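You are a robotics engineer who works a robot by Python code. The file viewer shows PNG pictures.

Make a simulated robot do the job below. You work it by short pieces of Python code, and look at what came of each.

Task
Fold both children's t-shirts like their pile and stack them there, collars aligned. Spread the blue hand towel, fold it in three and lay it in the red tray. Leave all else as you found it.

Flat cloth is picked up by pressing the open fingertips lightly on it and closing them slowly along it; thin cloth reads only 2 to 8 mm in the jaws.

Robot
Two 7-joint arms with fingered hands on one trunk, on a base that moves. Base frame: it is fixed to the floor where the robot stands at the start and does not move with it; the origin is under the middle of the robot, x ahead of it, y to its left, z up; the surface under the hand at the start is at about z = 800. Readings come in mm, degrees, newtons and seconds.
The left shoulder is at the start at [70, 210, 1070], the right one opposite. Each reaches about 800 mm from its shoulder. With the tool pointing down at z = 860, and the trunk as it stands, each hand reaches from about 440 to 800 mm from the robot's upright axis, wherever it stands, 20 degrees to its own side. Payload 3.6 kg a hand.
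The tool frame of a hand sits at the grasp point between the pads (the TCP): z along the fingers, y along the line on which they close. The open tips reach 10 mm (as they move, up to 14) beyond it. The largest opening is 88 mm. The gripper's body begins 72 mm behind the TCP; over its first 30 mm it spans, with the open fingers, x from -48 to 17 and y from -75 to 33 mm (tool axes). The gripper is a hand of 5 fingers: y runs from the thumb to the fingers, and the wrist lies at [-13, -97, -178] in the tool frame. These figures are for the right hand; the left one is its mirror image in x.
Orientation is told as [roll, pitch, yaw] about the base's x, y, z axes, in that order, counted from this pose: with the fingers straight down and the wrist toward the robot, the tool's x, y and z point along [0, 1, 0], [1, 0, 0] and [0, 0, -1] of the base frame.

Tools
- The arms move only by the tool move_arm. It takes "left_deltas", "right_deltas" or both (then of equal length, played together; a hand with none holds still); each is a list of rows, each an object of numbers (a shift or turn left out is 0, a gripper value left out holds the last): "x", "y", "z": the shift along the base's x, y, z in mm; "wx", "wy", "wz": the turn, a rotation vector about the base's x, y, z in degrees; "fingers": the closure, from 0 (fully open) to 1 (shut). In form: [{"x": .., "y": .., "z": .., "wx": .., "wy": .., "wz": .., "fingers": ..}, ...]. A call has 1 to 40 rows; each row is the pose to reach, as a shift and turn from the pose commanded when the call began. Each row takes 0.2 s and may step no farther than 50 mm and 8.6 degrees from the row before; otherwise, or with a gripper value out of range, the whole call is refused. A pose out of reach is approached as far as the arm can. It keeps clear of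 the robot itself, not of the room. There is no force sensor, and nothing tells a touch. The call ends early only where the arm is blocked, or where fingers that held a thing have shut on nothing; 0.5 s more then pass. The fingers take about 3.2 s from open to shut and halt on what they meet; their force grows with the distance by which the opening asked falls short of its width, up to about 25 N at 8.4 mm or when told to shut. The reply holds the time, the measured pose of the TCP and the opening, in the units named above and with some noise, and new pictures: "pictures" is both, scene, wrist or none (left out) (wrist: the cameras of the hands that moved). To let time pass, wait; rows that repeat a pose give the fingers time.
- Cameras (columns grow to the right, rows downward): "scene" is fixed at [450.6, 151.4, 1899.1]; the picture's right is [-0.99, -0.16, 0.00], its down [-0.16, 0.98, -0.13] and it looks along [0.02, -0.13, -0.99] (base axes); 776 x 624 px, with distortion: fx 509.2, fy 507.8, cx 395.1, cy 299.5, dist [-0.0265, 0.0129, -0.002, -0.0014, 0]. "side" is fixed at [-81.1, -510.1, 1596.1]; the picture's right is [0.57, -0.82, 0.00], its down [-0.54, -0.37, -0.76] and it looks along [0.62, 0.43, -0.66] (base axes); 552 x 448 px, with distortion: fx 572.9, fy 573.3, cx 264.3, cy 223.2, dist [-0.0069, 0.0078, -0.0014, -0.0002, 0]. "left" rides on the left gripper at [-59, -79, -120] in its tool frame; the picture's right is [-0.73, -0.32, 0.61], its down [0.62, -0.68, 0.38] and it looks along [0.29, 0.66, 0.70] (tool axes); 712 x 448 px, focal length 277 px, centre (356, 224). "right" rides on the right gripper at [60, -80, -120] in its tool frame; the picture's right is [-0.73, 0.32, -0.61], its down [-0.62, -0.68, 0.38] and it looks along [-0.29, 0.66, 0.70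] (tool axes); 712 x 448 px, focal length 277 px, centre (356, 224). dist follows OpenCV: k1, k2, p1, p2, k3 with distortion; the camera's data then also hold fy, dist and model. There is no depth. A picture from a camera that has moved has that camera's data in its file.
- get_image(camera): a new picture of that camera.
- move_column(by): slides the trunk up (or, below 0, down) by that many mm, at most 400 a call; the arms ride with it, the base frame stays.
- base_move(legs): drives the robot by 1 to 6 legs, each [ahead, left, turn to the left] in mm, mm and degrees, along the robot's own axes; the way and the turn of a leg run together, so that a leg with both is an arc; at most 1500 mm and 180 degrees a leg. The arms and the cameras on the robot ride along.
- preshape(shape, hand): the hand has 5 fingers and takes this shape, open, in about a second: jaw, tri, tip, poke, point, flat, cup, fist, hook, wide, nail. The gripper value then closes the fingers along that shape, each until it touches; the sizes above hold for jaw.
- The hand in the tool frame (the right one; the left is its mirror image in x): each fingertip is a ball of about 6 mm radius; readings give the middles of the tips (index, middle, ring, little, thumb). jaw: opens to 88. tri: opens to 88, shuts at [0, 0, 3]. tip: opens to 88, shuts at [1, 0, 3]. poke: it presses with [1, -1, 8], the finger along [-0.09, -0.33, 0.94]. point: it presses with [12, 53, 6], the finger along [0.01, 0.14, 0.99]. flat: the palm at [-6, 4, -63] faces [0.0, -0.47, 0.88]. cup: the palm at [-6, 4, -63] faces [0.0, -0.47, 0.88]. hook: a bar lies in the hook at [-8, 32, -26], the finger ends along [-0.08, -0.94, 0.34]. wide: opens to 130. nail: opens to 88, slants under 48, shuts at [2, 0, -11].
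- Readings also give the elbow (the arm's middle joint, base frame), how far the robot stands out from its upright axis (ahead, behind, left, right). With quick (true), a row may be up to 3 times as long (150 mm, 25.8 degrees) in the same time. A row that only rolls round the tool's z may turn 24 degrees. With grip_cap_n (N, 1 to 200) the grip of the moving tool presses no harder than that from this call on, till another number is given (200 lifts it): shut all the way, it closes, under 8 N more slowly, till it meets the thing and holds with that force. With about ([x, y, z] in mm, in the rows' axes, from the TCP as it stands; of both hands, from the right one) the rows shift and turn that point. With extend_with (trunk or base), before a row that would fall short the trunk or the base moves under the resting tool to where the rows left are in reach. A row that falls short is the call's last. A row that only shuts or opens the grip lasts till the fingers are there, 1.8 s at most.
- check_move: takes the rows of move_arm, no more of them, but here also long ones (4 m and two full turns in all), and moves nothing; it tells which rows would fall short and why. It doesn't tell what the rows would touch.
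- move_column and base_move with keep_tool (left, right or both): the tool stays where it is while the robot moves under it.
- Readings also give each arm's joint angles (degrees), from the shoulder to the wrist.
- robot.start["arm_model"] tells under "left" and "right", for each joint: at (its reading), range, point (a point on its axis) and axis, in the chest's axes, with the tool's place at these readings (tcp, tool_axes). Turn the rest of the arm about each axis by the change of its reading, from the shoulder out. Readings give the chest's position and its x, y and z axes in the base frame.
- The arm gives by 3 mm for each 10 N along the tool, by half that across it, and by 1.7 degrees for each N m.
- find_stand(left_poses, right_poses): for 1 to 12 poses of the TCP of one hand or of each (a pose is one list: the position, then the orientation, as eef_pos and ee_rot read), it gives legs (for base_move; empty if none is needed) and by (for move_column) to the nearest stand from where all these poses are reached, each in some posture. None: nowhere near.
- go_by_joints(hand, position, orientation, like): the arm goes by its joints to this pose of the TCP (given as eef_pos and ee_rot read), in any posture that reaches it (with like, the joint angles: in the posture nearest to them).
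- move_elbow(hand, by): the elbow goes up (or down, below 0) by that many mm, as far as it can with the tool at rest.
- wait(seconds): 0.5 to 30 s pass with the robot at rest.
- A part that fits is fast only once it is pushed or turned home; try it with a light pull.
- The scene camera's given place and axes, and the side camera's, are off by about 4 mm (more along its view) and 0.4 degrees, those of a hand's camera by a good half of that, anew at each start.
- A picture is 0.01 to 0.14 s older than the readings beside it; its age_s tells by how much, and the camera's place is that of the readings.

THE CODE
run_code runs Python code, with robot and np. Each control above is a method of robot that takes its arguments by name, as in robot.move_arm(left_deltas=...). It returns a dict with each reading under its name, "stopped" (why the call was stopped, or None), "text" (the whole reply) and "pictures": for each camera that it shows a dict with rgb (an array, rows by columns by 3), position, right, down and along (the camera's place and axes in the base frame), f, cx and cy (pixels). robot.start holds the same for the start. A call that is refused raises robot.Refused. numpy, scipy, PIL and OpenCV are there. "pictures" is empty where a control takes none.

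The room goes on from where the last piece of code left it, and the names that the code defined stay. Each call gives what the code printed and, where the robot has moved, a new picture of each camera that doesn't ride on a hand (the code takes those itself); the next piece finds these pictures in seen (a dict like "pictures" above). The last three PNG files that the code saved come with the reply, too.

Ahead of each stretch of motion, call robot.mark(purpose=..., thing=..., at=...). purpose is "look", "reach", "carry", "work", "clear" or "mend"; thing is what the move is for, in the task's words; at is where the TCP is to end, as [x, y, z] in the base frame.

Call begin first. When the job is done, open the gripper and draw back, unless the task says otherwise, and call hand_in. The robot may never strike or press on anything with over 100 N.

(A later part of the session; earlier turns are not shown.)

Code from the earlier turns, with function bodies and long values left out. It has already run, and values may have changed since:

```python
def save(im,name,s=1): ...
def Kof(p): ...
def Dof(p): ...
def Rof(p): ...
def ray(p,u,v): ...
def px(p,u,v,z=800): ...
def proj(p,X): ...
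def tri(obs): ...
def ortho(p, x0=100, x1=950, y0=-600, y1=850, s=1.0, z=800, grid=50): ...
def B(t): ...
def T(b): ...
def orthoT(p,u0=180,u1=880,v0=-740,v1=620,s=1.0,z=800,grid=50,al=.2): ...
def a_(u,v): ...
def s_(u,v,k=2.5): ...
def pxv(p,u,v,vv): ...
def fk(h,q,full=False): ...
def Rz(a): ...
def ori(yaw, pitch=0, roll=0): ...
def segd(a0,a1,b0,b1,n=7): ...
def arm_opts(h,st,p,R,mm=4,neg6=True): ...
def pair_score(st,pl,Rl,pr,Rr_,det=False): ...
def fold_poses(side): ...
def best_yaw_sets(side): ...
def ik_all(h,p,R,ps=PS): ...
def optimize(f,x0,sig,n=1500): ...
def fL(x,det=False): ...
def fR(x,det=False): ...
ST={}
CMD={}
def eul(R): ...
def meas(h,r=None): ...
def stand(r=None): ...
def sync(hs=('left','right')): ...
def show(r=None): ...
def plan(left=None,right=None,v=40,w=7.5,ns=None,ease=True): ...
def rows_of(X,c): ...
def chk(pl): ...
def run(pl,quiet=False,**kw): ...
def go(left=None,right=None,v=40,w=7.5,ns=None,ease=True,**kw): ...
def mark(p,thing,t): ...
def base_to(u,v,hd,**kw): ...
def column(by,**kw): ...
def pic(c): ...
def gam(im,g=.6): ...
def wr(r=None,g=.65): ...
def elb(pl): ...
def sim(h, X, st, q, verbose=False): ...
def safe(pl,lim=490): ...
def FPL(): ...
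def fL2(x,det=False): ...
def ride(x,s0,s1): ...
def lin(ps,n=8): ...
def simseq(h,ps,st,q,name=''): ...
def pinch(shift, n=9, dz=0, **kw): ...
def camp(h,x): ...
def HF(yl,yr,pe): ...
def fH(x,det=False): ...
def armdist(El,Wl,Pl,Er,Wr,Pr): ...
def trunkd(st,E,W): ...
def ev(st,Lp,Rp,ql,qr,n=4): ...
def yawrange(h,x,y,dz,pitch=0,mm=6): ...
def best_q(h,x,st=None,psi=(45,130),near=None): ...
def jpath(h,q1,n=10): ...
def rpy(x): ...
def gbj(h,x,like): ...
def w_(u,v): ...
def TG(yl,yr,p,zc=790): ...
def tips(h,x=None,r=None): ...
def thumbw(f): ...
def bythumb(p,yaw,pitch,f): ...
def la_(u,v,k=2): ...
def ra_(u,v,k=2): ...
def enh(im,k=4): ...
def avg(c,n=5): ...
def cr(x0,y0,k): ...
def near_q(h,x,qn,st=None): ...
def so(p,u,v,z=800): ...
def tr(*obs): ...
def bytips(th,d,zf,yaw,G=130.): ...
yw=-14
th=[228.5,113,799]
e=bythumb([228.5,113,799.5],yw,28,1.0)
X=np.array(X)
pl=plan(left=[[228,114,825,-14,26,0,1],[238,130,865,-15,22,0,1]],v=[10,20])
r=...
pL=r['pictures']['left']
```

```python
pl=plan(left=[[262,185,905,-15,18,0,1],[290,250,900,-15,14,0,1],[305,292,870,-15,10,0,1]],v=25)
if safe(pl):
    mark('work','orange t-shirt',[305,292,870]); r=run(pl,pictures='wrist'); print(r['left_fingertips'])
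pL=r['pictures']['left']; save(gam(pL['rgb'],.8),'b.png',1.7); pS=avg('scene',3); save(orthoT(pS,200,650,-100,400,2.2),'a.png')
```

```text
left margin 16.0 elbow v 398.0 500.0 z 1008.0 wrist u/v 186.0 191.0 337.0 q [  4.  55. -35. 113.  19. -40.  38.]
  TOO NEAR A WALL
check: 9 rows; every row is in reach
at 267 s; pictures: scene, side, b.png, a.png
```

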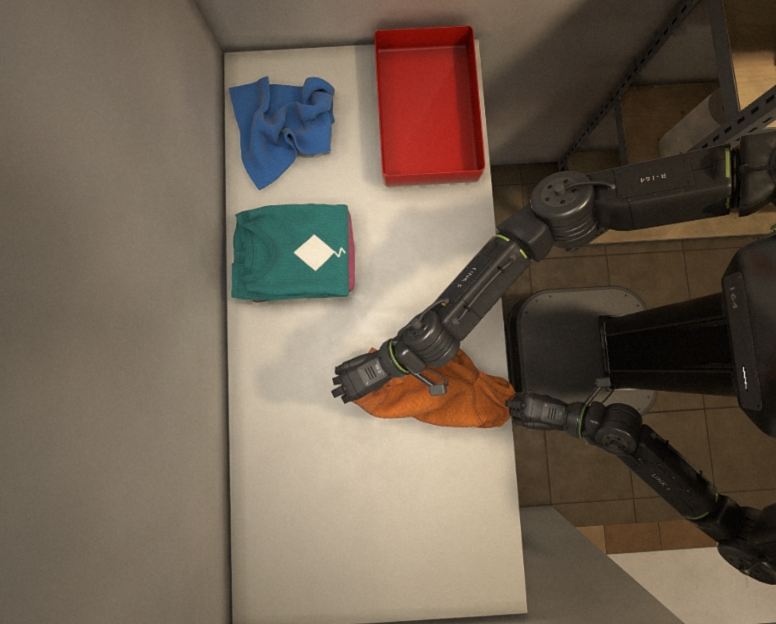

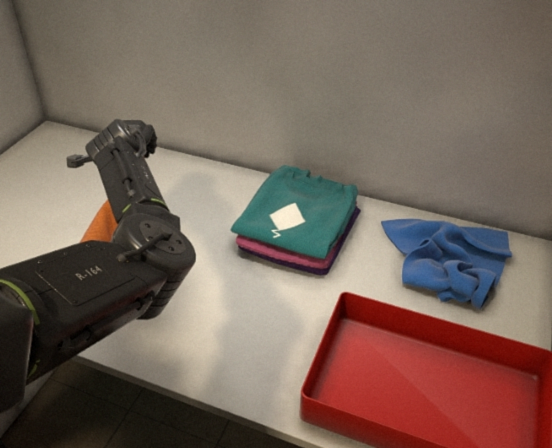

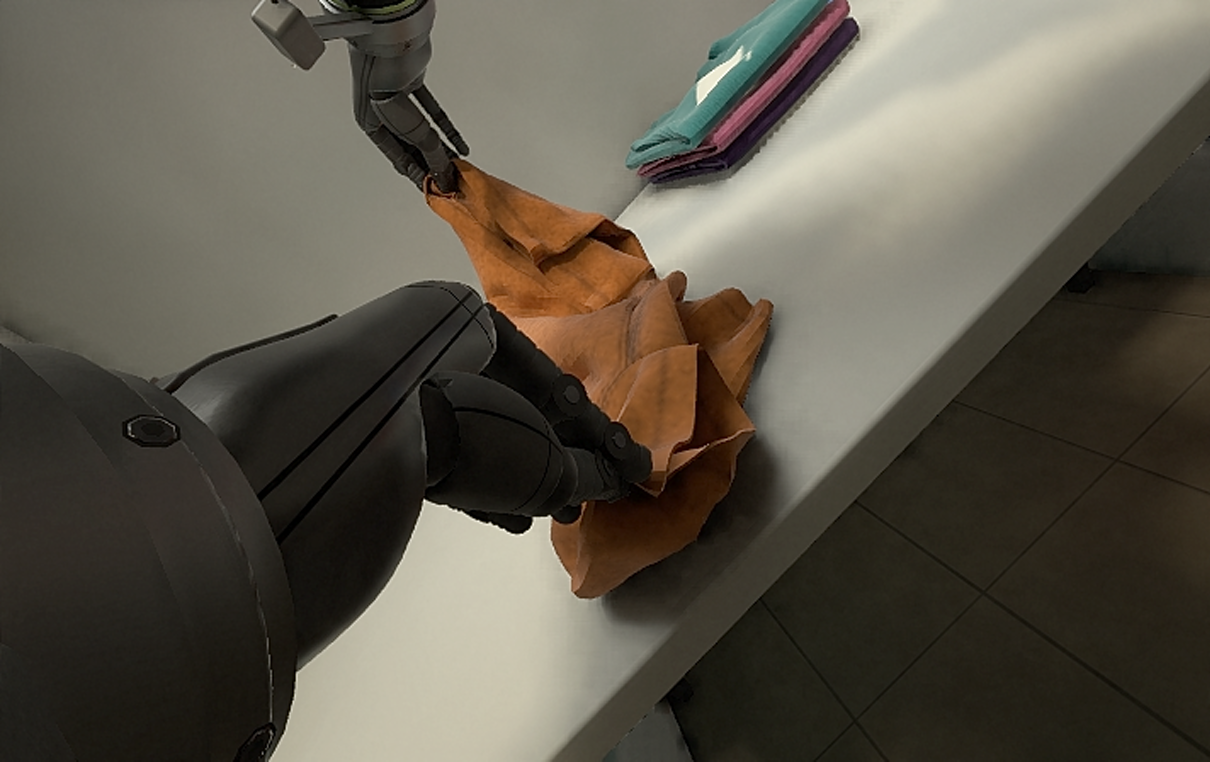

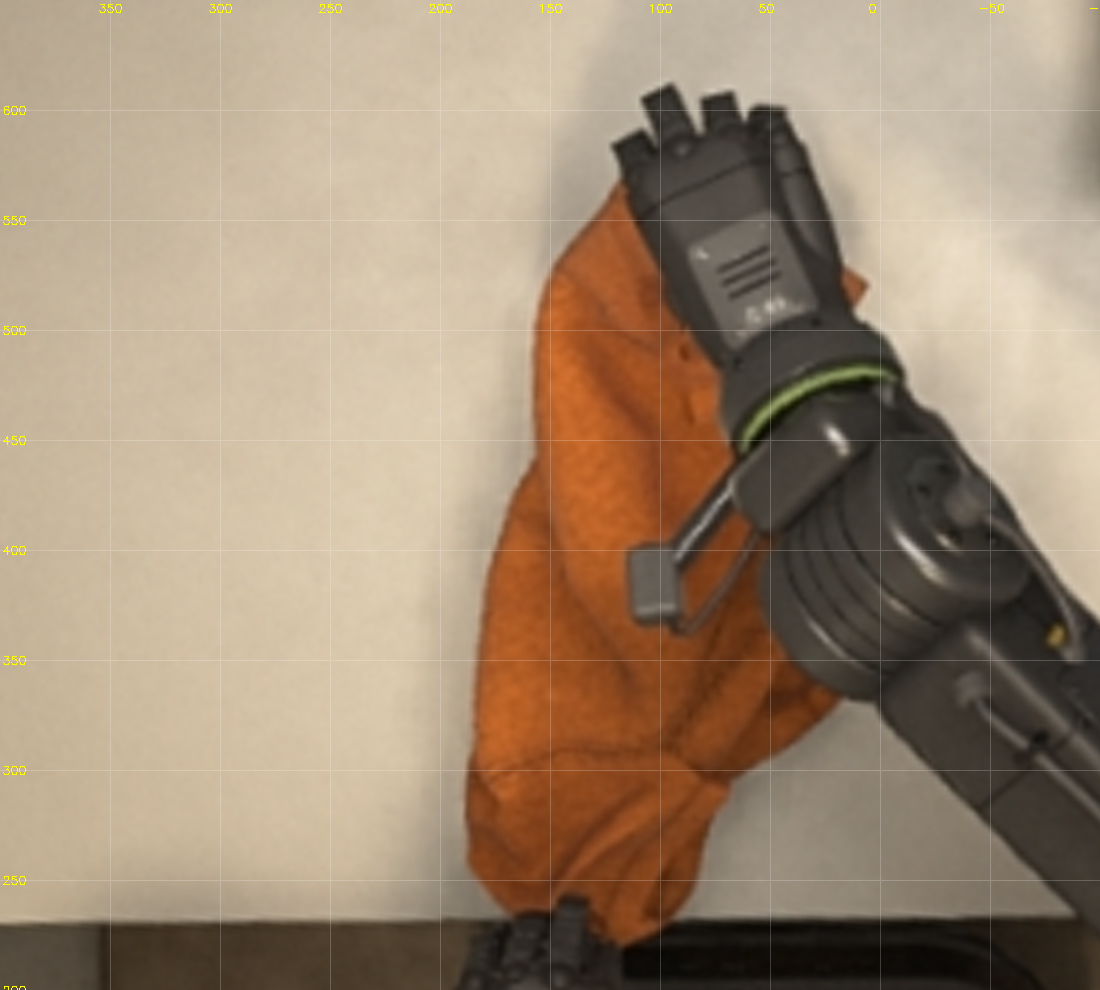

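```python
pl=plan(left=[[262,185,905,-8,18,0,1],[290,250,900,2,14,0,1],[305,290,870,10,10,0,1]],v=25)
if safe(pl):
    mark('work','orange t-shirt',[305,290,870]); r=run(pl,pictures='wrist'); print(r['left_fingertips'])
    pL=r['pictures']['left']; save(gam(pL['rgb'],.8),'b.png',1.7); pS=avg('scene',3); save(orthoT(pS,200,650,-100,400,2.2),'a.png')
```

```text
left margin 16.0 elbow v 399.0 446.0 z 1008.0 wrist u/v 178.0 188.0 281.0 q [ -2.  38. -26. 116.  -3. -63.  53.]
check: 9 rows; every row is in reach
t 269.7 stopped None stand [-149.9   44.3    0.6 1279.9]
  left [304.7 290.  870.6  10.   10.   -0.1] err [-0.3 -0.   0.6] gap 0.0 q [ -5  36 -22 118  -3 -62  50] elb [ -79.  425. 1024.]
  right [554.1  95.5 980.7  25.3  23.8  -0.2] err [-0.9  0.5  0.7] gap 3.7 q [ 58   7 -66  58  20 -34  38] elb [ 191. -175. 1129.]
[[-6.9, -3.6, 0.4], [9.8, 5.5, 4.5], [22.4, -0.9, 0.5], [34.2, 0.5, -9.8], [1.8, 2.7, 0.7]]
at 270 s; pictures: scene, side, b.png, a.png
```

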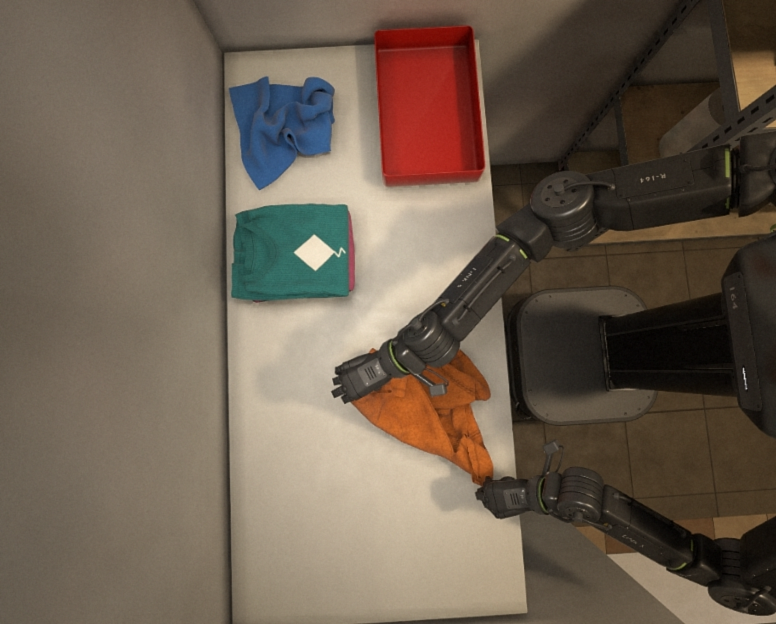

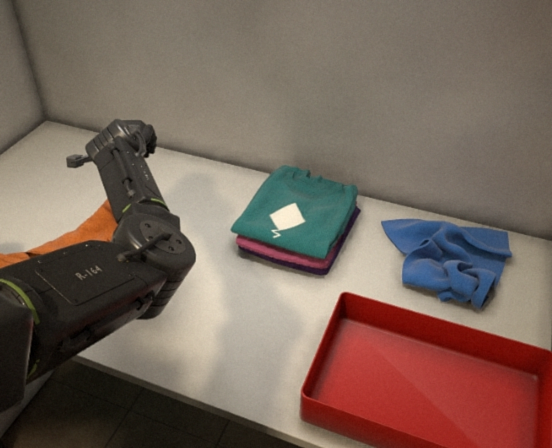

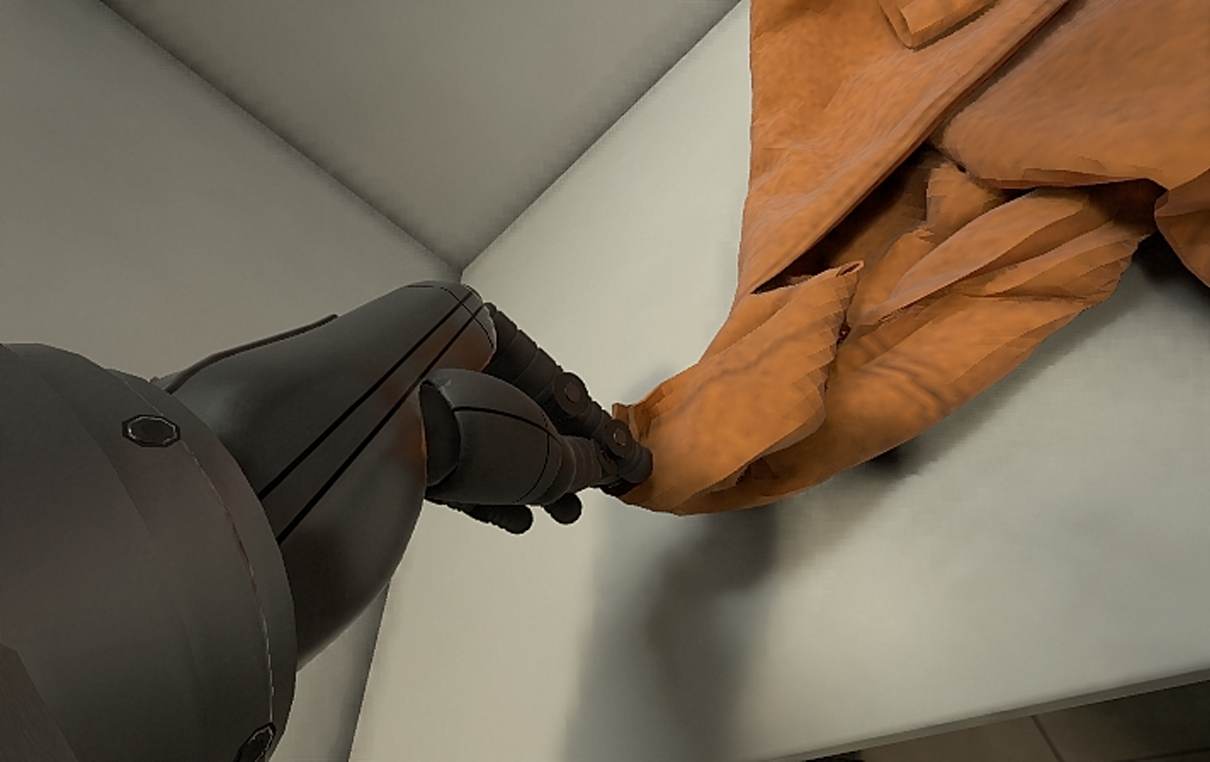

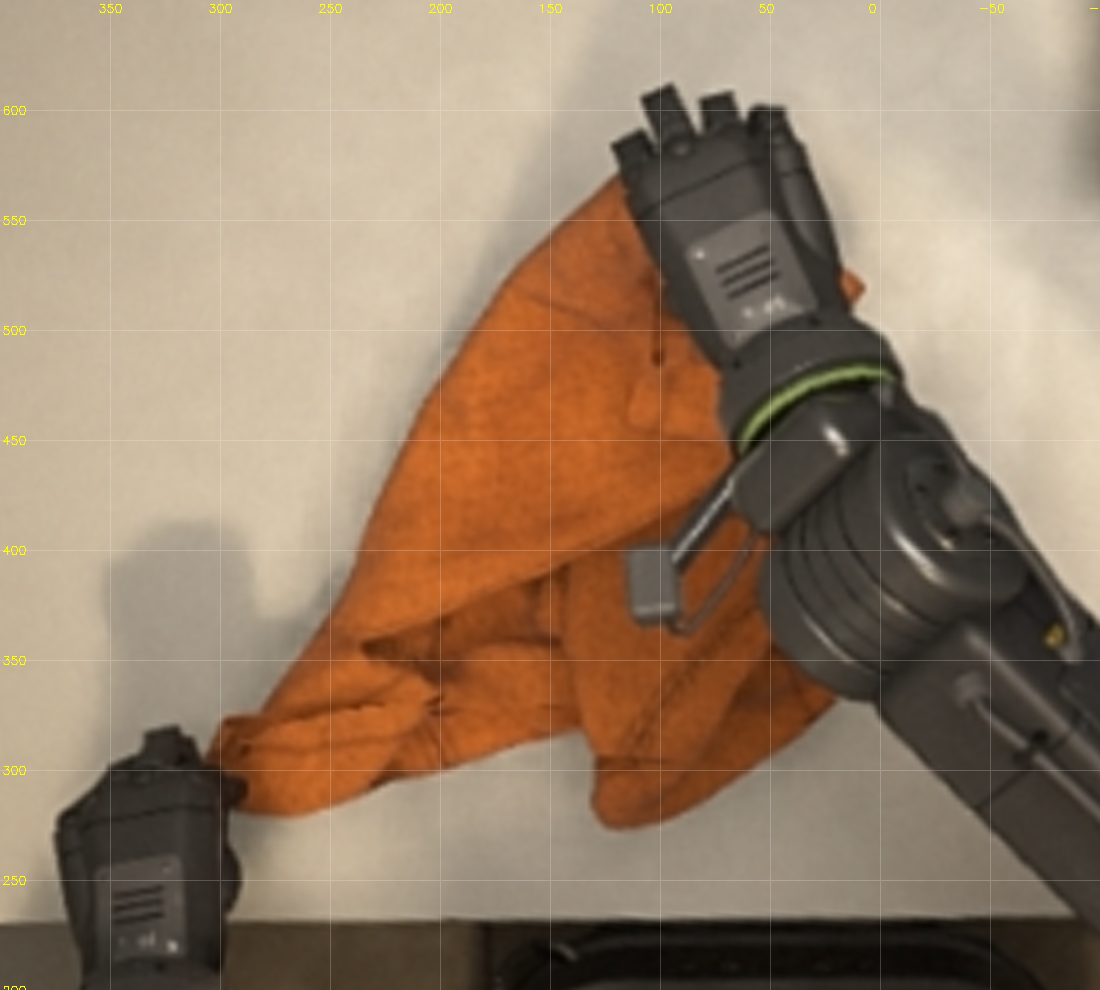

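```python
pl=plan(right=[[562,85,935,23,26,0,1],[562,80,915,22,28,0,.70],[545,55,975,20,22,0,.64],[450,-50,1010,20,14,0,.64],[350,-110,980,25,8,0,.64]],v=38)
if safe(pl):
    mark('clear','orange t-shirt',[350,-110,980]); r=run(pl)
    pS=avg('scene',4); save(orthoT(pS,200,650,-100,400,2.2),'a.png'); pR=avg('right',3); save(gam(pR['rgb'],.8),'b.png',1.7)
```

```text
right margin 19.0 elbow v -398.0 -147.0 z 1106.0 wrist u/v 415.0 -172.0 12.0 q [ 39.  55. -56. 119.  36. -56.  38.]
check: 16 rows; every row is in reach
t 274.2 stopped None stand [-149.9   44.3    0.6 1280.1]
  left [304.2 289.  870.4  10.   10.    0. ] err [-0.8 -1.   0.4] gap 0.0 q [ -5  36 -22 118  -3 -62  50] elb [ -79.  425. 1024.]
  right [ 348.7 -109.9  980.1   24.9    7.9   -0.1] err [-1.3  0.1  0.1] gap 46.6 q [ 42  55 -60 120  35 -56  40] elb [  64. -403. 1144.]
at 274 s; pictures: scene, side, a.png, b.png
```

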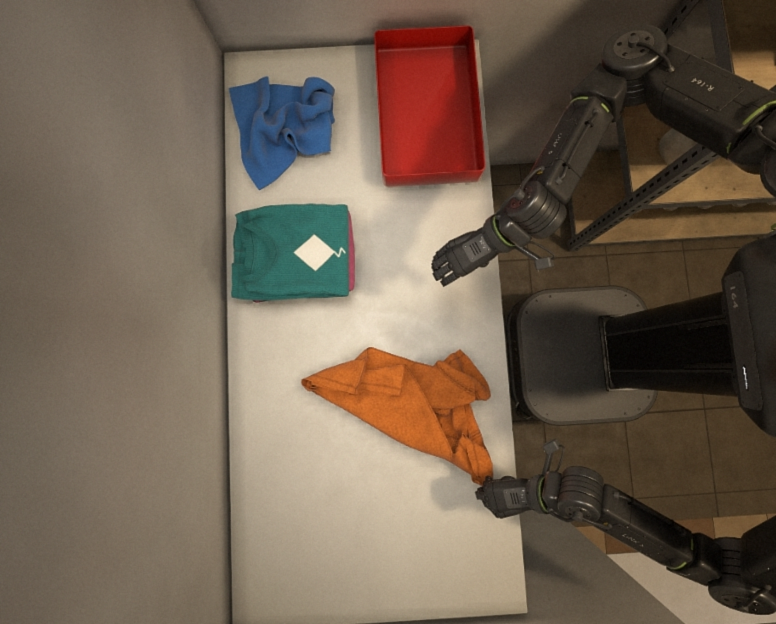

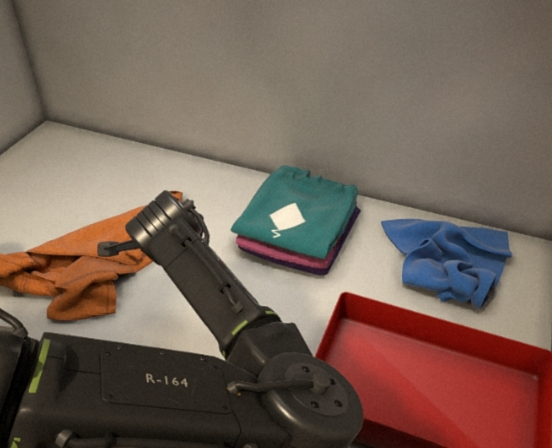

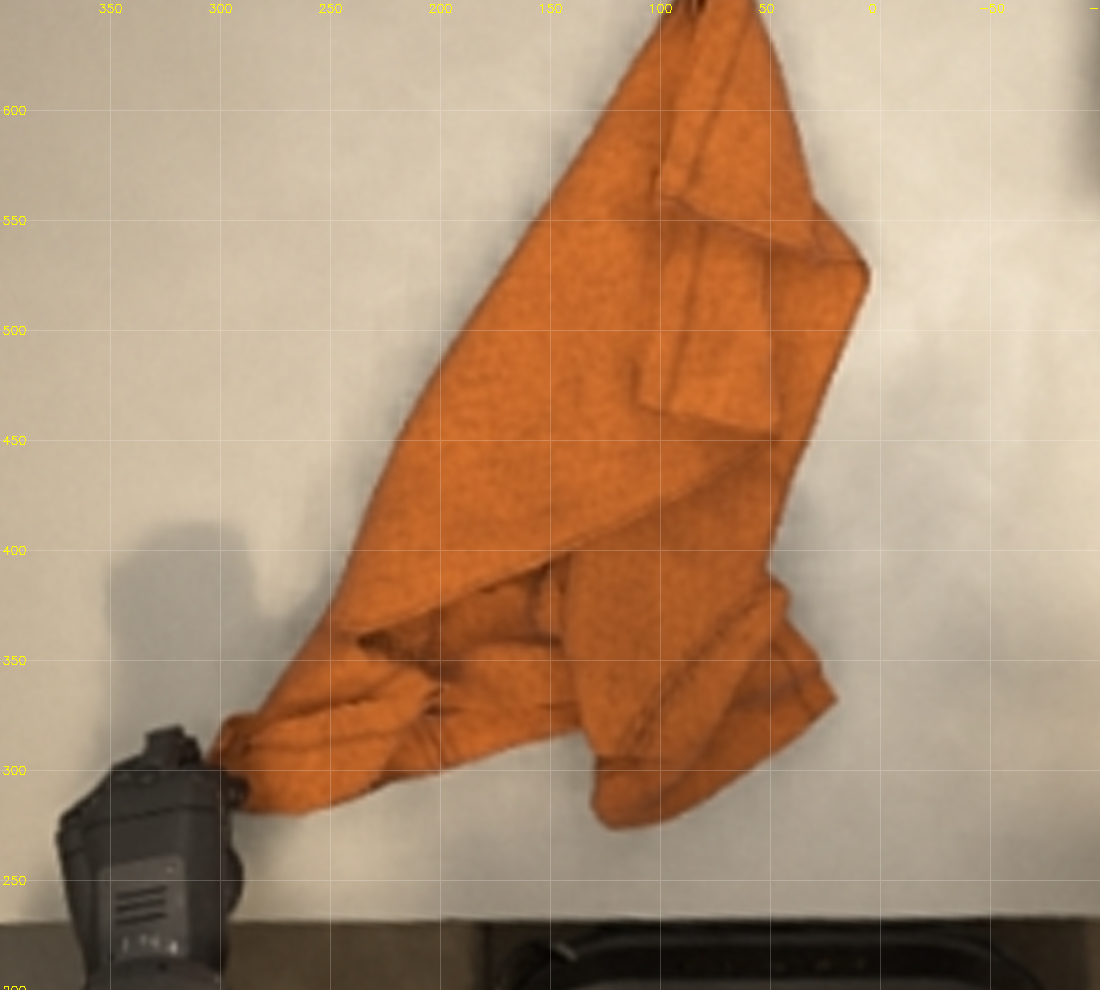

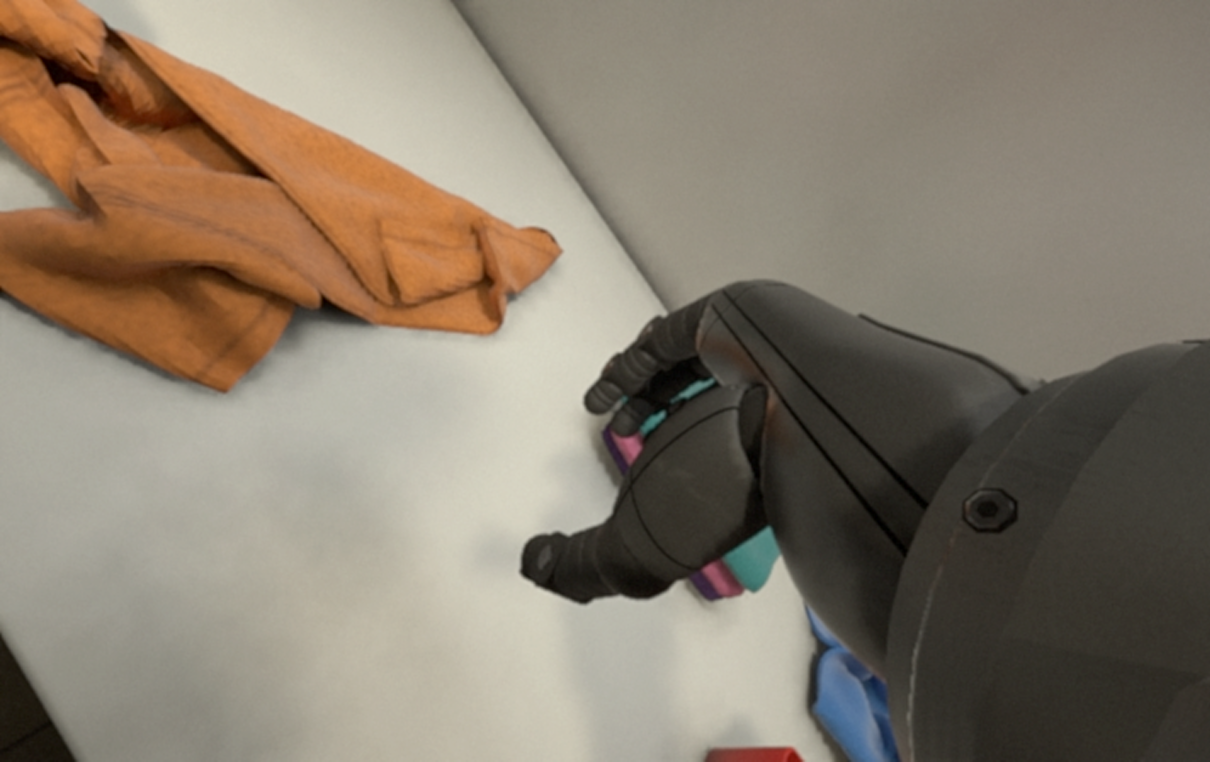

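```python
pD=avg('side',4)
print('corner',tr((pR,227/1.7,392/1.7),so(pS,332,21)), T(px(pR,227/1.7,392/1.7,802)).round(1))
print('cuff pts',[T(px(pR,a/1.7,b/1.7,803)).round(1) for a,b in [(262,358),(296,306),(120,352),(20,303)]])
print('overhang tip',tr((pR,320/1.7,300/1.7),so(pS,383,45)))
st=stand(); qr=ST['r']['right_joint angles']
for y in (70,85,100,110,120):
    print(y,end=' '); simseq('right',[CMD['right'][:6],[335,0,900,y*.8,4,0],[328,45,840,y,2,0],[328,45,809,y,2,0]],st,qr)
save(enh(pD['rgb'][240:340,0:150],6),'c.png')
```

```text
corner (array([331.5,  22.4, 806.1]), [1.7, 1.7]) [331.7  25.4 802. ]
cuff pts [array([355.3,  39.5, 803. ]), array([389. ,  68.9, 803. ]), array([302.,  60., 803.]), array([280.7,  93.7, 803. ])]
overhang tip (array([384.7,  47.1, 839.8]), [2.3, 2.3])
70  right margin 25.0 elb v -398.0 -270.0 end [ 133. -270. 1085.] wrist v -56.0 q [ 46.  26. -80.  79.  68. -36. -23.]
85  right margin 25.0 elb v -398.0 -256.0 end [ 142. -256. 1088.] wrist v -59.0 q [ 48.  23. -79.  72.  86. -43. -52.]
100  right margin 25.0 elb v -398.0 -233.0 end [ 155. -233. 1093.] wrist v -54.0 q [ 50.  19. -79.  63.  97. -53. -73.]
110  right margin 20.0 elb v -398.0 -213.0 end [ 163. -213. 1098.] wrist v -48.0 q [ 52.  15. -79.  56. 101. -60. -85.]
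120  right margin 12.0 elb v -398.0 -189.0 end [ 170. -189. 1103.] wrist v -38.0 q [ 54.  11. -80.  47. 103. -67. -97.]
at 274 s; pictures: c.png
```

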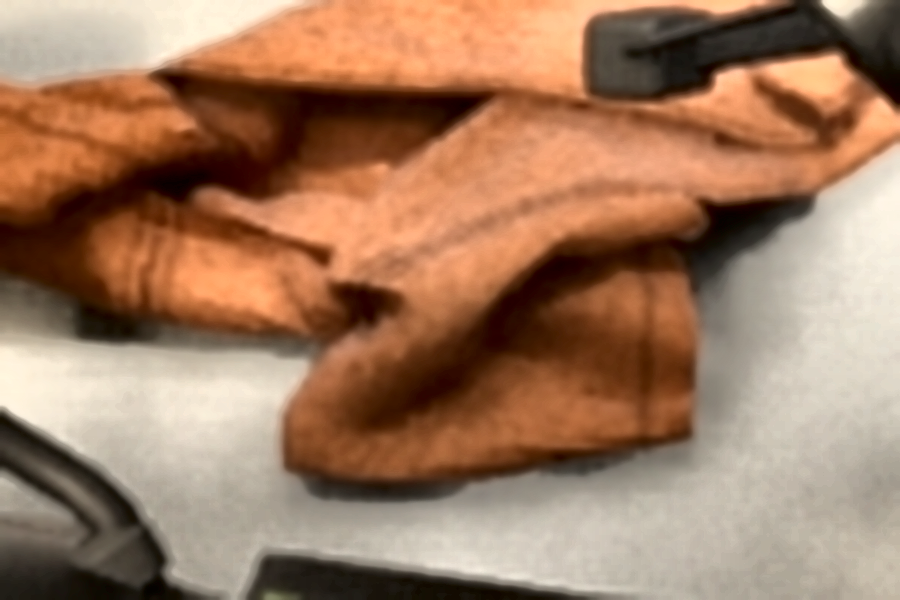

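```python
yw=122; g=36; f0=1-g/130
c=bythumb([341.5,33,806],yw,2,f0); print(c.round(1))
a=c.copy(); a[2]=825; a[0]-=3; a[1]-=2
pl=plan(right=[[335,-30,930,85,5,0,.68],[324,45,870,118,2,0,f0],a],v=[40,35,20],w=8)
if safe(pl):
    mark('reach','orange t-shirt',c); r=run(pl,pictures='wrist'); print(tips('right'))
    pR=r['pictures']['right']; save(enh(pR['rgb'][150:440,150:450],3),'b.png')
```

```text
[328.8  53.3 809.6 122.    2.    0.    0.7]
right margin 12.0 elbow v -399.0 -192.0 z 1109.0 wrist u/v 391.0 -183.0 -29.0 q [ 55.  11. -80.  51. 102. -69. -95.]
check: 18 rows; every row is in reach
t 278.9 stopped None stand [-149.9   44.3    0.6 1280.1]
  left [304.3 289.8 870.3  10.   10.   -0.1] err [-0.7 -0.2  0.3] gap 0.0 q [ -5  36 -22 118  -3 -62  50] elb [ -79.  425. 1024.]
  right [324.6  51.9 825.6 122.1   2.2   0. ] err [-1.2  0.7  0.6] gap 37.2 q [ 54  12 -78  53 100 -69 -93] elb [ 172. -199. 1104.]
[[307.   69.9 823.2]
 [318.8  77.2 823.6]
 [330.6  84.7 825.9]
 [340.5  93.7 836.5]
 [338.1  30.6 822.4]]
at 279 s; pictures: scene, side, b.png
```

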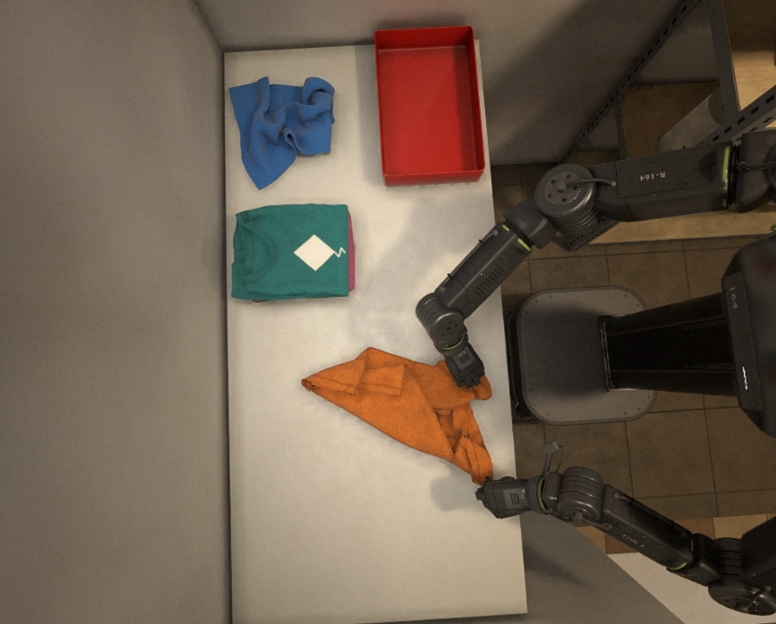

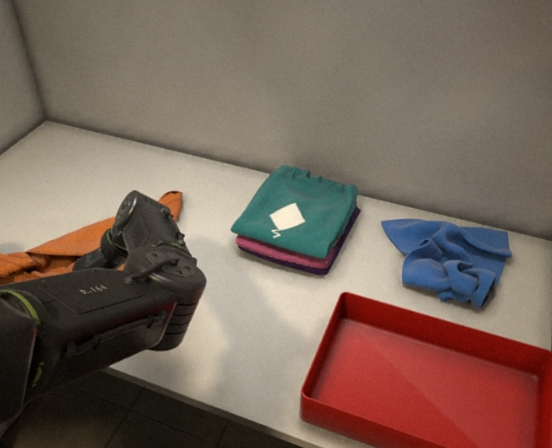

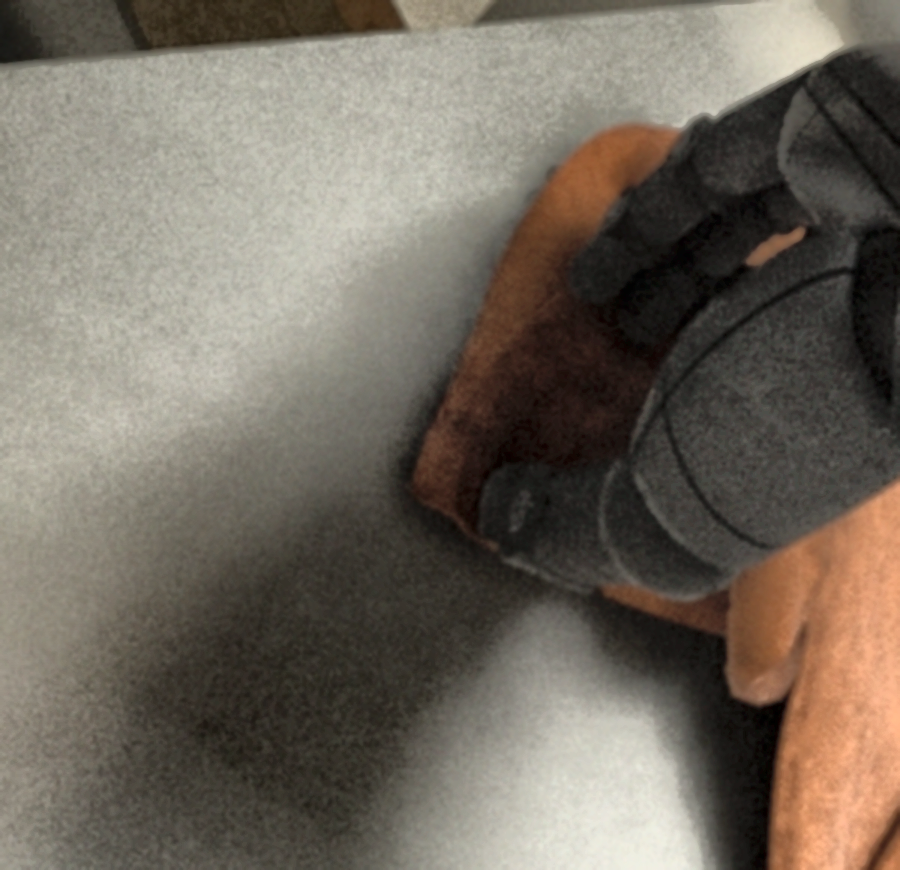

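```python
q_=cr(150,150,3)
print([T(px(pR,*q_(a,b),804)).round(1) for a,b in [(412,490),(497,548),(600,592),(725,635),(460,360)]])
print('thumb would be',tips('right',c)[4])
```

```text
[array([325.8,  21.2, 804. ]), array([342.4,  31.3, 804. ]), array([360.4,  47.2, 804. ]), array([384.2,  70.7, 804. ]), array([308.7,  41.5, 804. ])]
thumb would be [342.3  31.9 806.5]
at 279 s; pictures: none, as the robot has not moved
```

```python
c=np.array([327,56,808.3,122,1.5,0,f0])
go(right=[c],v=9)
mark('work','orange t-shirt',c); r=pinch(dict(right=10),n=8,grip_cap_n=15); a=r['pictures']['right']
c=CMD['right'].copy(); r=go(right=[[c[0]+3,c[1]-10,830,120,3,0,1],[c[0]+6,c[1]-45,865,115,5,0,1]],v=[12,22],pictures='wrist'); print(r['right_fingertips'])
pR=r['pictures']['right']; save(np.hstack([enh(a['rgb'][150:440,150:450],2),enh(pR['rgb'][150:440,150:450],2)]),'b.png')
```

```text
t 279.9 stopped None stand [-149.9   44.3    0.6 1280.3]
  left [303.7 289.7 870.5  10.   10.   -0.1] err [-1.3 -0.3  0.5] gap 0.0 q [ -5  36 -22 118  -3 -62  50] elb [ -79.  425. 1024.]
  right [325.6  55.7 811.8 122.1   1.7  -0.2] err [-1.4 -0.3  3.5] gap 37.2 q [ 53   9 -78  49 100 -69 -96] elb [ 171. -185. 1100.]
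t 282.0 stopped None stand [-149.9   44.3    0.6 1280.1]
  left [303.8 289.9 870.4  10.   10.   -0.1] err [-1.2 -0.1  0.4] gap 0.0 q [ -5  36 -22 118  -3 -62  50] elb [ -79.  425. 1024.]
  right [321.2  64.9 811.8 122.2   1.6  -0.4] err [-0.5  0.4  3.5] gap 10.6 q [ 53   8 -78  49  99 -68 -94] elb [ 170. -182. 1099.]
right [[4.4, 9.8, 3.8], [-10.3, 10.3, 3.1], [-22.9, 7.1, 0.1], [-36.1, 8.5, -9.9], [1.4, -2.3, -0.8]]
t 283.9 stopped None stand [-149.9   44.3    0.6 1279.7]
  left [304.2 289.4 870.5  10.   10.   -0.1] err [-0.8 -0.6  0.5] gap 0.0 q [ -5  36 -22 118  -3 -62  50] elb [ -79.  425. 1024.]
  right [326.4  19.6 866.5 115.2   4.8  -0.1] err [-1.3  0.1  1.5] gap 4.8 q [ 54  23 -75  68 102 -68 -84] elb [ 165. -256. 1114.]
[[4.9, 9.0, 2.7], [-9.7, 9.8, 3.1], [-22.3, 3.1, -0.1], [-35.6, 4.4, -10.5], [0.7, -1.8, 0.5]]
at 284 s; pictures: scene, side, b.png
```

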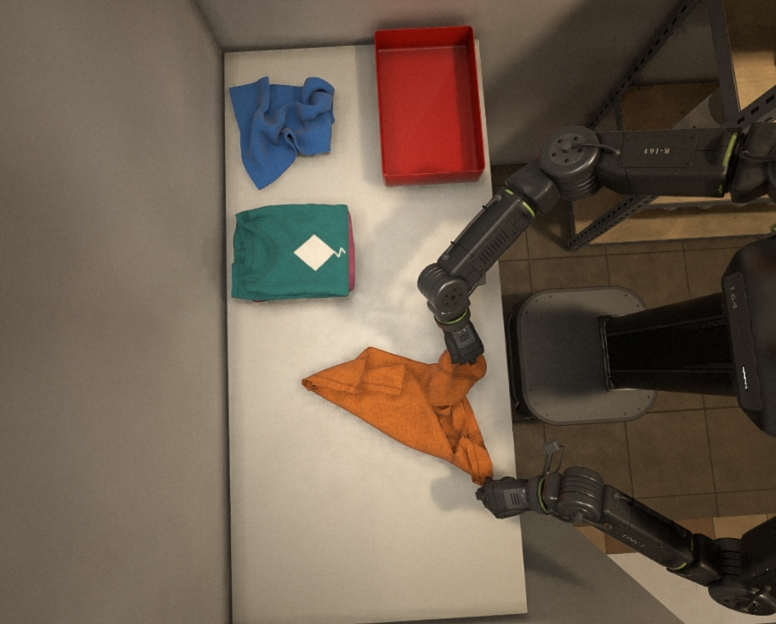

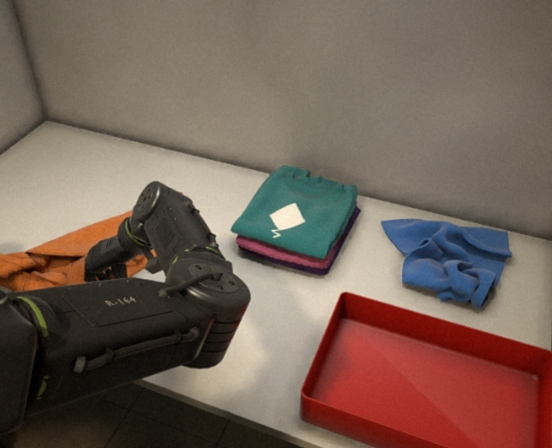

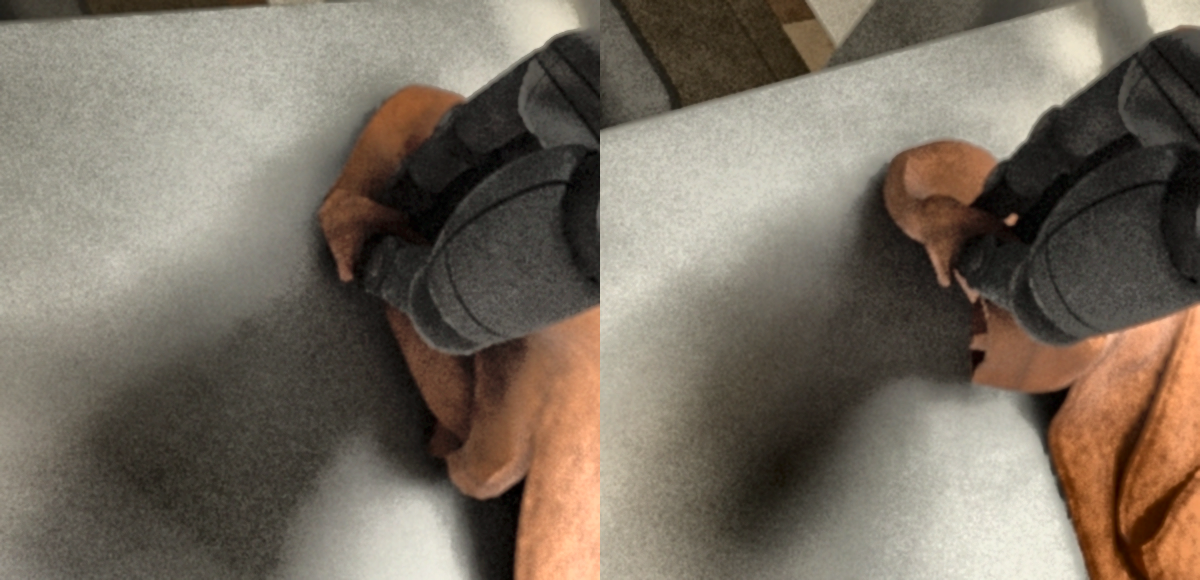

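```python
st=stand(); ql=ST['r']['left_joint angles']; qr=ST['r']['right_joint angles']
Lp=[CMD['left'][:6],[340,310,1030,0,22,0],[420,318,1200,-8,42,0],[500,320,1345,-12,58,0]]
Rp=[CMD['right'][:6],[345,-90,1030,88,18,0],[420,-112,1200,62,40,0],[500,-115,1345,40,56,0]]
e=ev(st,Lp,Rp,ql,qr); print(e)
for u0 in (-60,-30,0):
  for zc in (1280,1330):
    s2=np.array([u0,45,0,zc]); la=ride(Lp[-1],st,s2); ra=ride(Rp[-1],st,s2)
    L2=[la,[745,325,1310,-10,55,0],[720,325,1240,-10,48,0],[560,325,1050,-8,28,0],[420,325,900,-5,12,0],[330,325,830,0,4,0]]
    R2=[ra,[745,-125,1310,30,55,0],[720,-125,1240,35,48,0],[560,-125,1050,60,25,0],[420,-125,900,90,8,0],[330,-125,830,105,4,0]]
    print(u0,zc,ev(s2,L2,R2,e[2],e[3]))
```

```text
(np.float64(-0.9232633199016504), {'ml': 12, 'mr': 13, 'wall': -2, 'arm': 247, 'trunk': 117, 'low': 126}, array([ 57.259598  ,  52.89587266, -30.08281132, 103.90629432,  34.7836796 , -37.3991912 ,  32.97408709]), array([ 81.29841724,  54.99921681, -62.5722243 ,  93.82269811,  94.42009476, -17.82006854,  -7.78314024]))
-60 1280 (np.float64(-5.727044073017548), {'ml': 26, 'mr': 13, 'wall': -17, 'arm': 410, 'trunk': 153, 'low': 197}, array([ -9.73167936,  57.11361021, -31.29647921, 117.28131385,   4.16807661, -47.60025663,  59.49208378]), array([ 28.13893984,  46.58114909, -54.1521941 ,  90.44887353,  93.28489329, -66.36470057, -83.70049991]))
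-60 1330 (np.float64(2.732860937290411), {'ml': 27, 'mr': 17, 'wall': 8, 'arm': 410, 'trunk': 131, 'low': 190}, array([-18.37395747,  35.83093608, -14.19444646, 107.41004457,   6.73355028, -42.22503634,  32.95096069]), array([ 27.07684591,  41.91445318, -56.326729  ,  80.38099378,  93.43282556, -63.58718091, -91.24508174]))
-30 1280 (np.float64(-10.43006660798695), {'ml': 22, 'mr': 15, 'wall': -31, 'arm': 410, 'trunk': 135, 'low': 194}, array([-15.43552976,  60.40895164, -31.07388179, 121.26656989,  -1.29233706, -47.22936764,  65.84977217]), array([ 21.88501805,  49.10039627, -50.57034367,  97.13851737,  90.49031739, -65.35893908, -81.39767976]))
-30 1330 (np.float64(2.732860937290411), {'ml': 32, 'mr': 18, 'wall': 8, 'arm': 410, 'trunk': 124, 'low': 205}, array([-24.01135706,  38.61185267, -14.40159633, 111.23597778,   2.70037125, -40.69139882,  38.72715594]), array([ 21.17986927,  44.6064161 , -53.19286442,  87.32933998,  90.44693102, -62.3970023 , -88.73706567]))
0 1280 (np.float64(-13.544479915385295), {'ml': 19, 'mr': 16, 'wall': -40, 'arm': 410, 'trunk': 116, 'low': 193}, array([-22.29513864,  62.79184942, -29.57598678, 124.73108573,  -7.19357452, -46.97397459,  71.38730734]), array([ 15.03227092,  51.11082784, -46.52157728, 103.20195789,  87.56581777, -64.54154299, -79.56173309]))
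0 1330 (np.float64(-0.21704461341194778), {'ml': 27, 'mr': 19, 'wall': 0, 'arm': 410, 'trunk': 116, 'low': 219}, array([-29.95267314,  40.53160751, -13.91244135, 114.51978237,  -1.86743063, -39.03895013,  43.89445591]), array([ 14.83356168,  46.75308178, -49.68437246,  93.49939617,  87.3762913 , -61.41125712, -86.75524743]))
at 284 s; pictures: none, as the robot has not moved
```

```python
pl=plan(left=[[340,298,1030,8,22,0,1],[420,300,1200,4,42,0,1],[500,302,1345,0,56,0,1]],right=[[345,-90,1030,88,18,0,1],[420,-118,1200,62,40,0,1],[500,-125,1345,40,54,0,1]],v=36,w=8)
if safe(pl,495):
    mark('work','orange t-shirt',[500,90,1345]); r=run(pl); print(r['left_fingertips'],r['right_fingertips']); wr()
```

```text
left margin 5.0 elbow v 419.0 448.0 z 1018.0 wrist u/v 298.0 281.0 315.0 q [ 55.  39. -23. 109.  15. -58.  35.]
right margin 13.0 elbow v -416.0 -269.0 z 1119.0 wrist u/v 384.0 -290.0 -94.0 q [ 83.  56. -63.  93.  98. -21. -11.]
check: 17 rows; every row is in reach
t 289.2 stopped None stand [-149.9   44.3    0.6 1279.6]
  left [ 499.3  301.3 1345.7   -0.4   56.1    0.4] err [-0.7 -0.7  0.7] gap 0.0 q [ 52  36 -18 110  15 -60  30] elb [ 136.  427. 1147.]
  right [ 499.2 -125.1 1346.    40.2   54.2   -0.3] err [-0.8 -0.1  1. ] gap 4.4 q [ 80  55 -59  95  93 -22  -7] elb [ 118. -404. 1261.]
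[[-6.9, -3.6, 0.4], [10.7, 6.9, 4.8], [22.4, -0.9, 0.5], [34.2, 0.5, -9.8], [1.8, 2.7, 0.7]] [[6.2, 8.8, 2.0], [-9.2, 10.8, 4.8], [-22.3, 3.1, -0.1], [-35.6, 4.4, -10.5], [-0.1, -2.2, -0.1]]
at 291 s; pictures: scene, side, w.png
```

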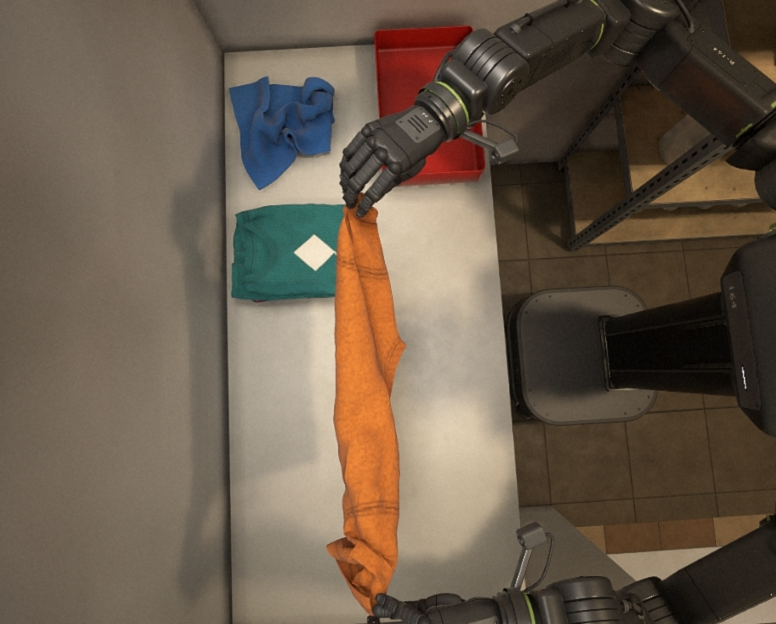

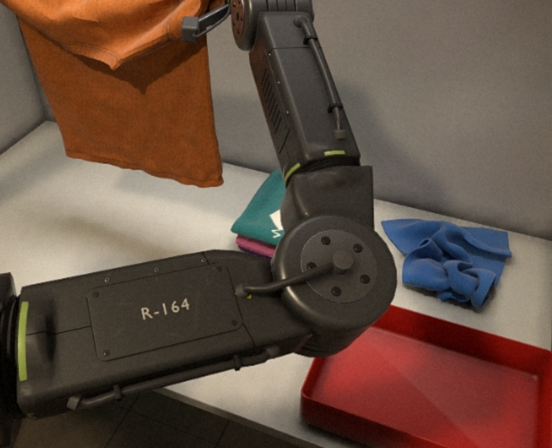

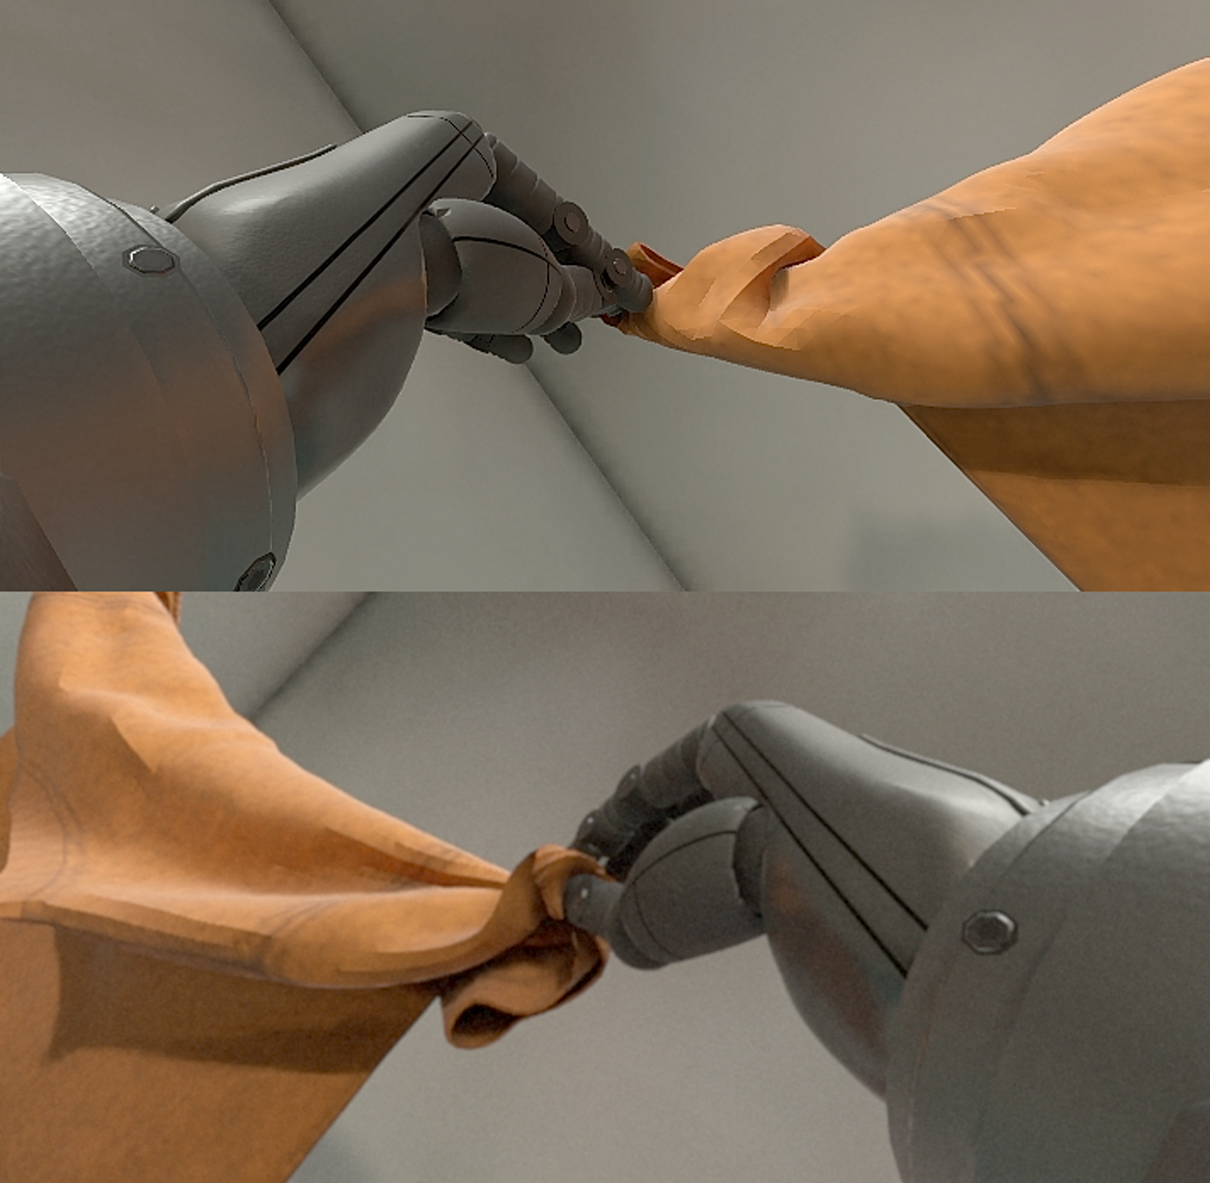

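```python
pD=avg('side',4); save(enh(pD['rgb'][0:210,0:260],4),'a.png')
pR=avg('right',3); pL=avg('left',3); save(np.vstack([gam(pL['rgb'],.8),gam(pR['rgb'],.8)]),'b.png',1.3)
pS=avg('scene',3); save(enh(pS['rgb'][180:624,300:430],3),'c.png')
```

```text
at 291 s; pictures: a.png, b.png, c.png
```

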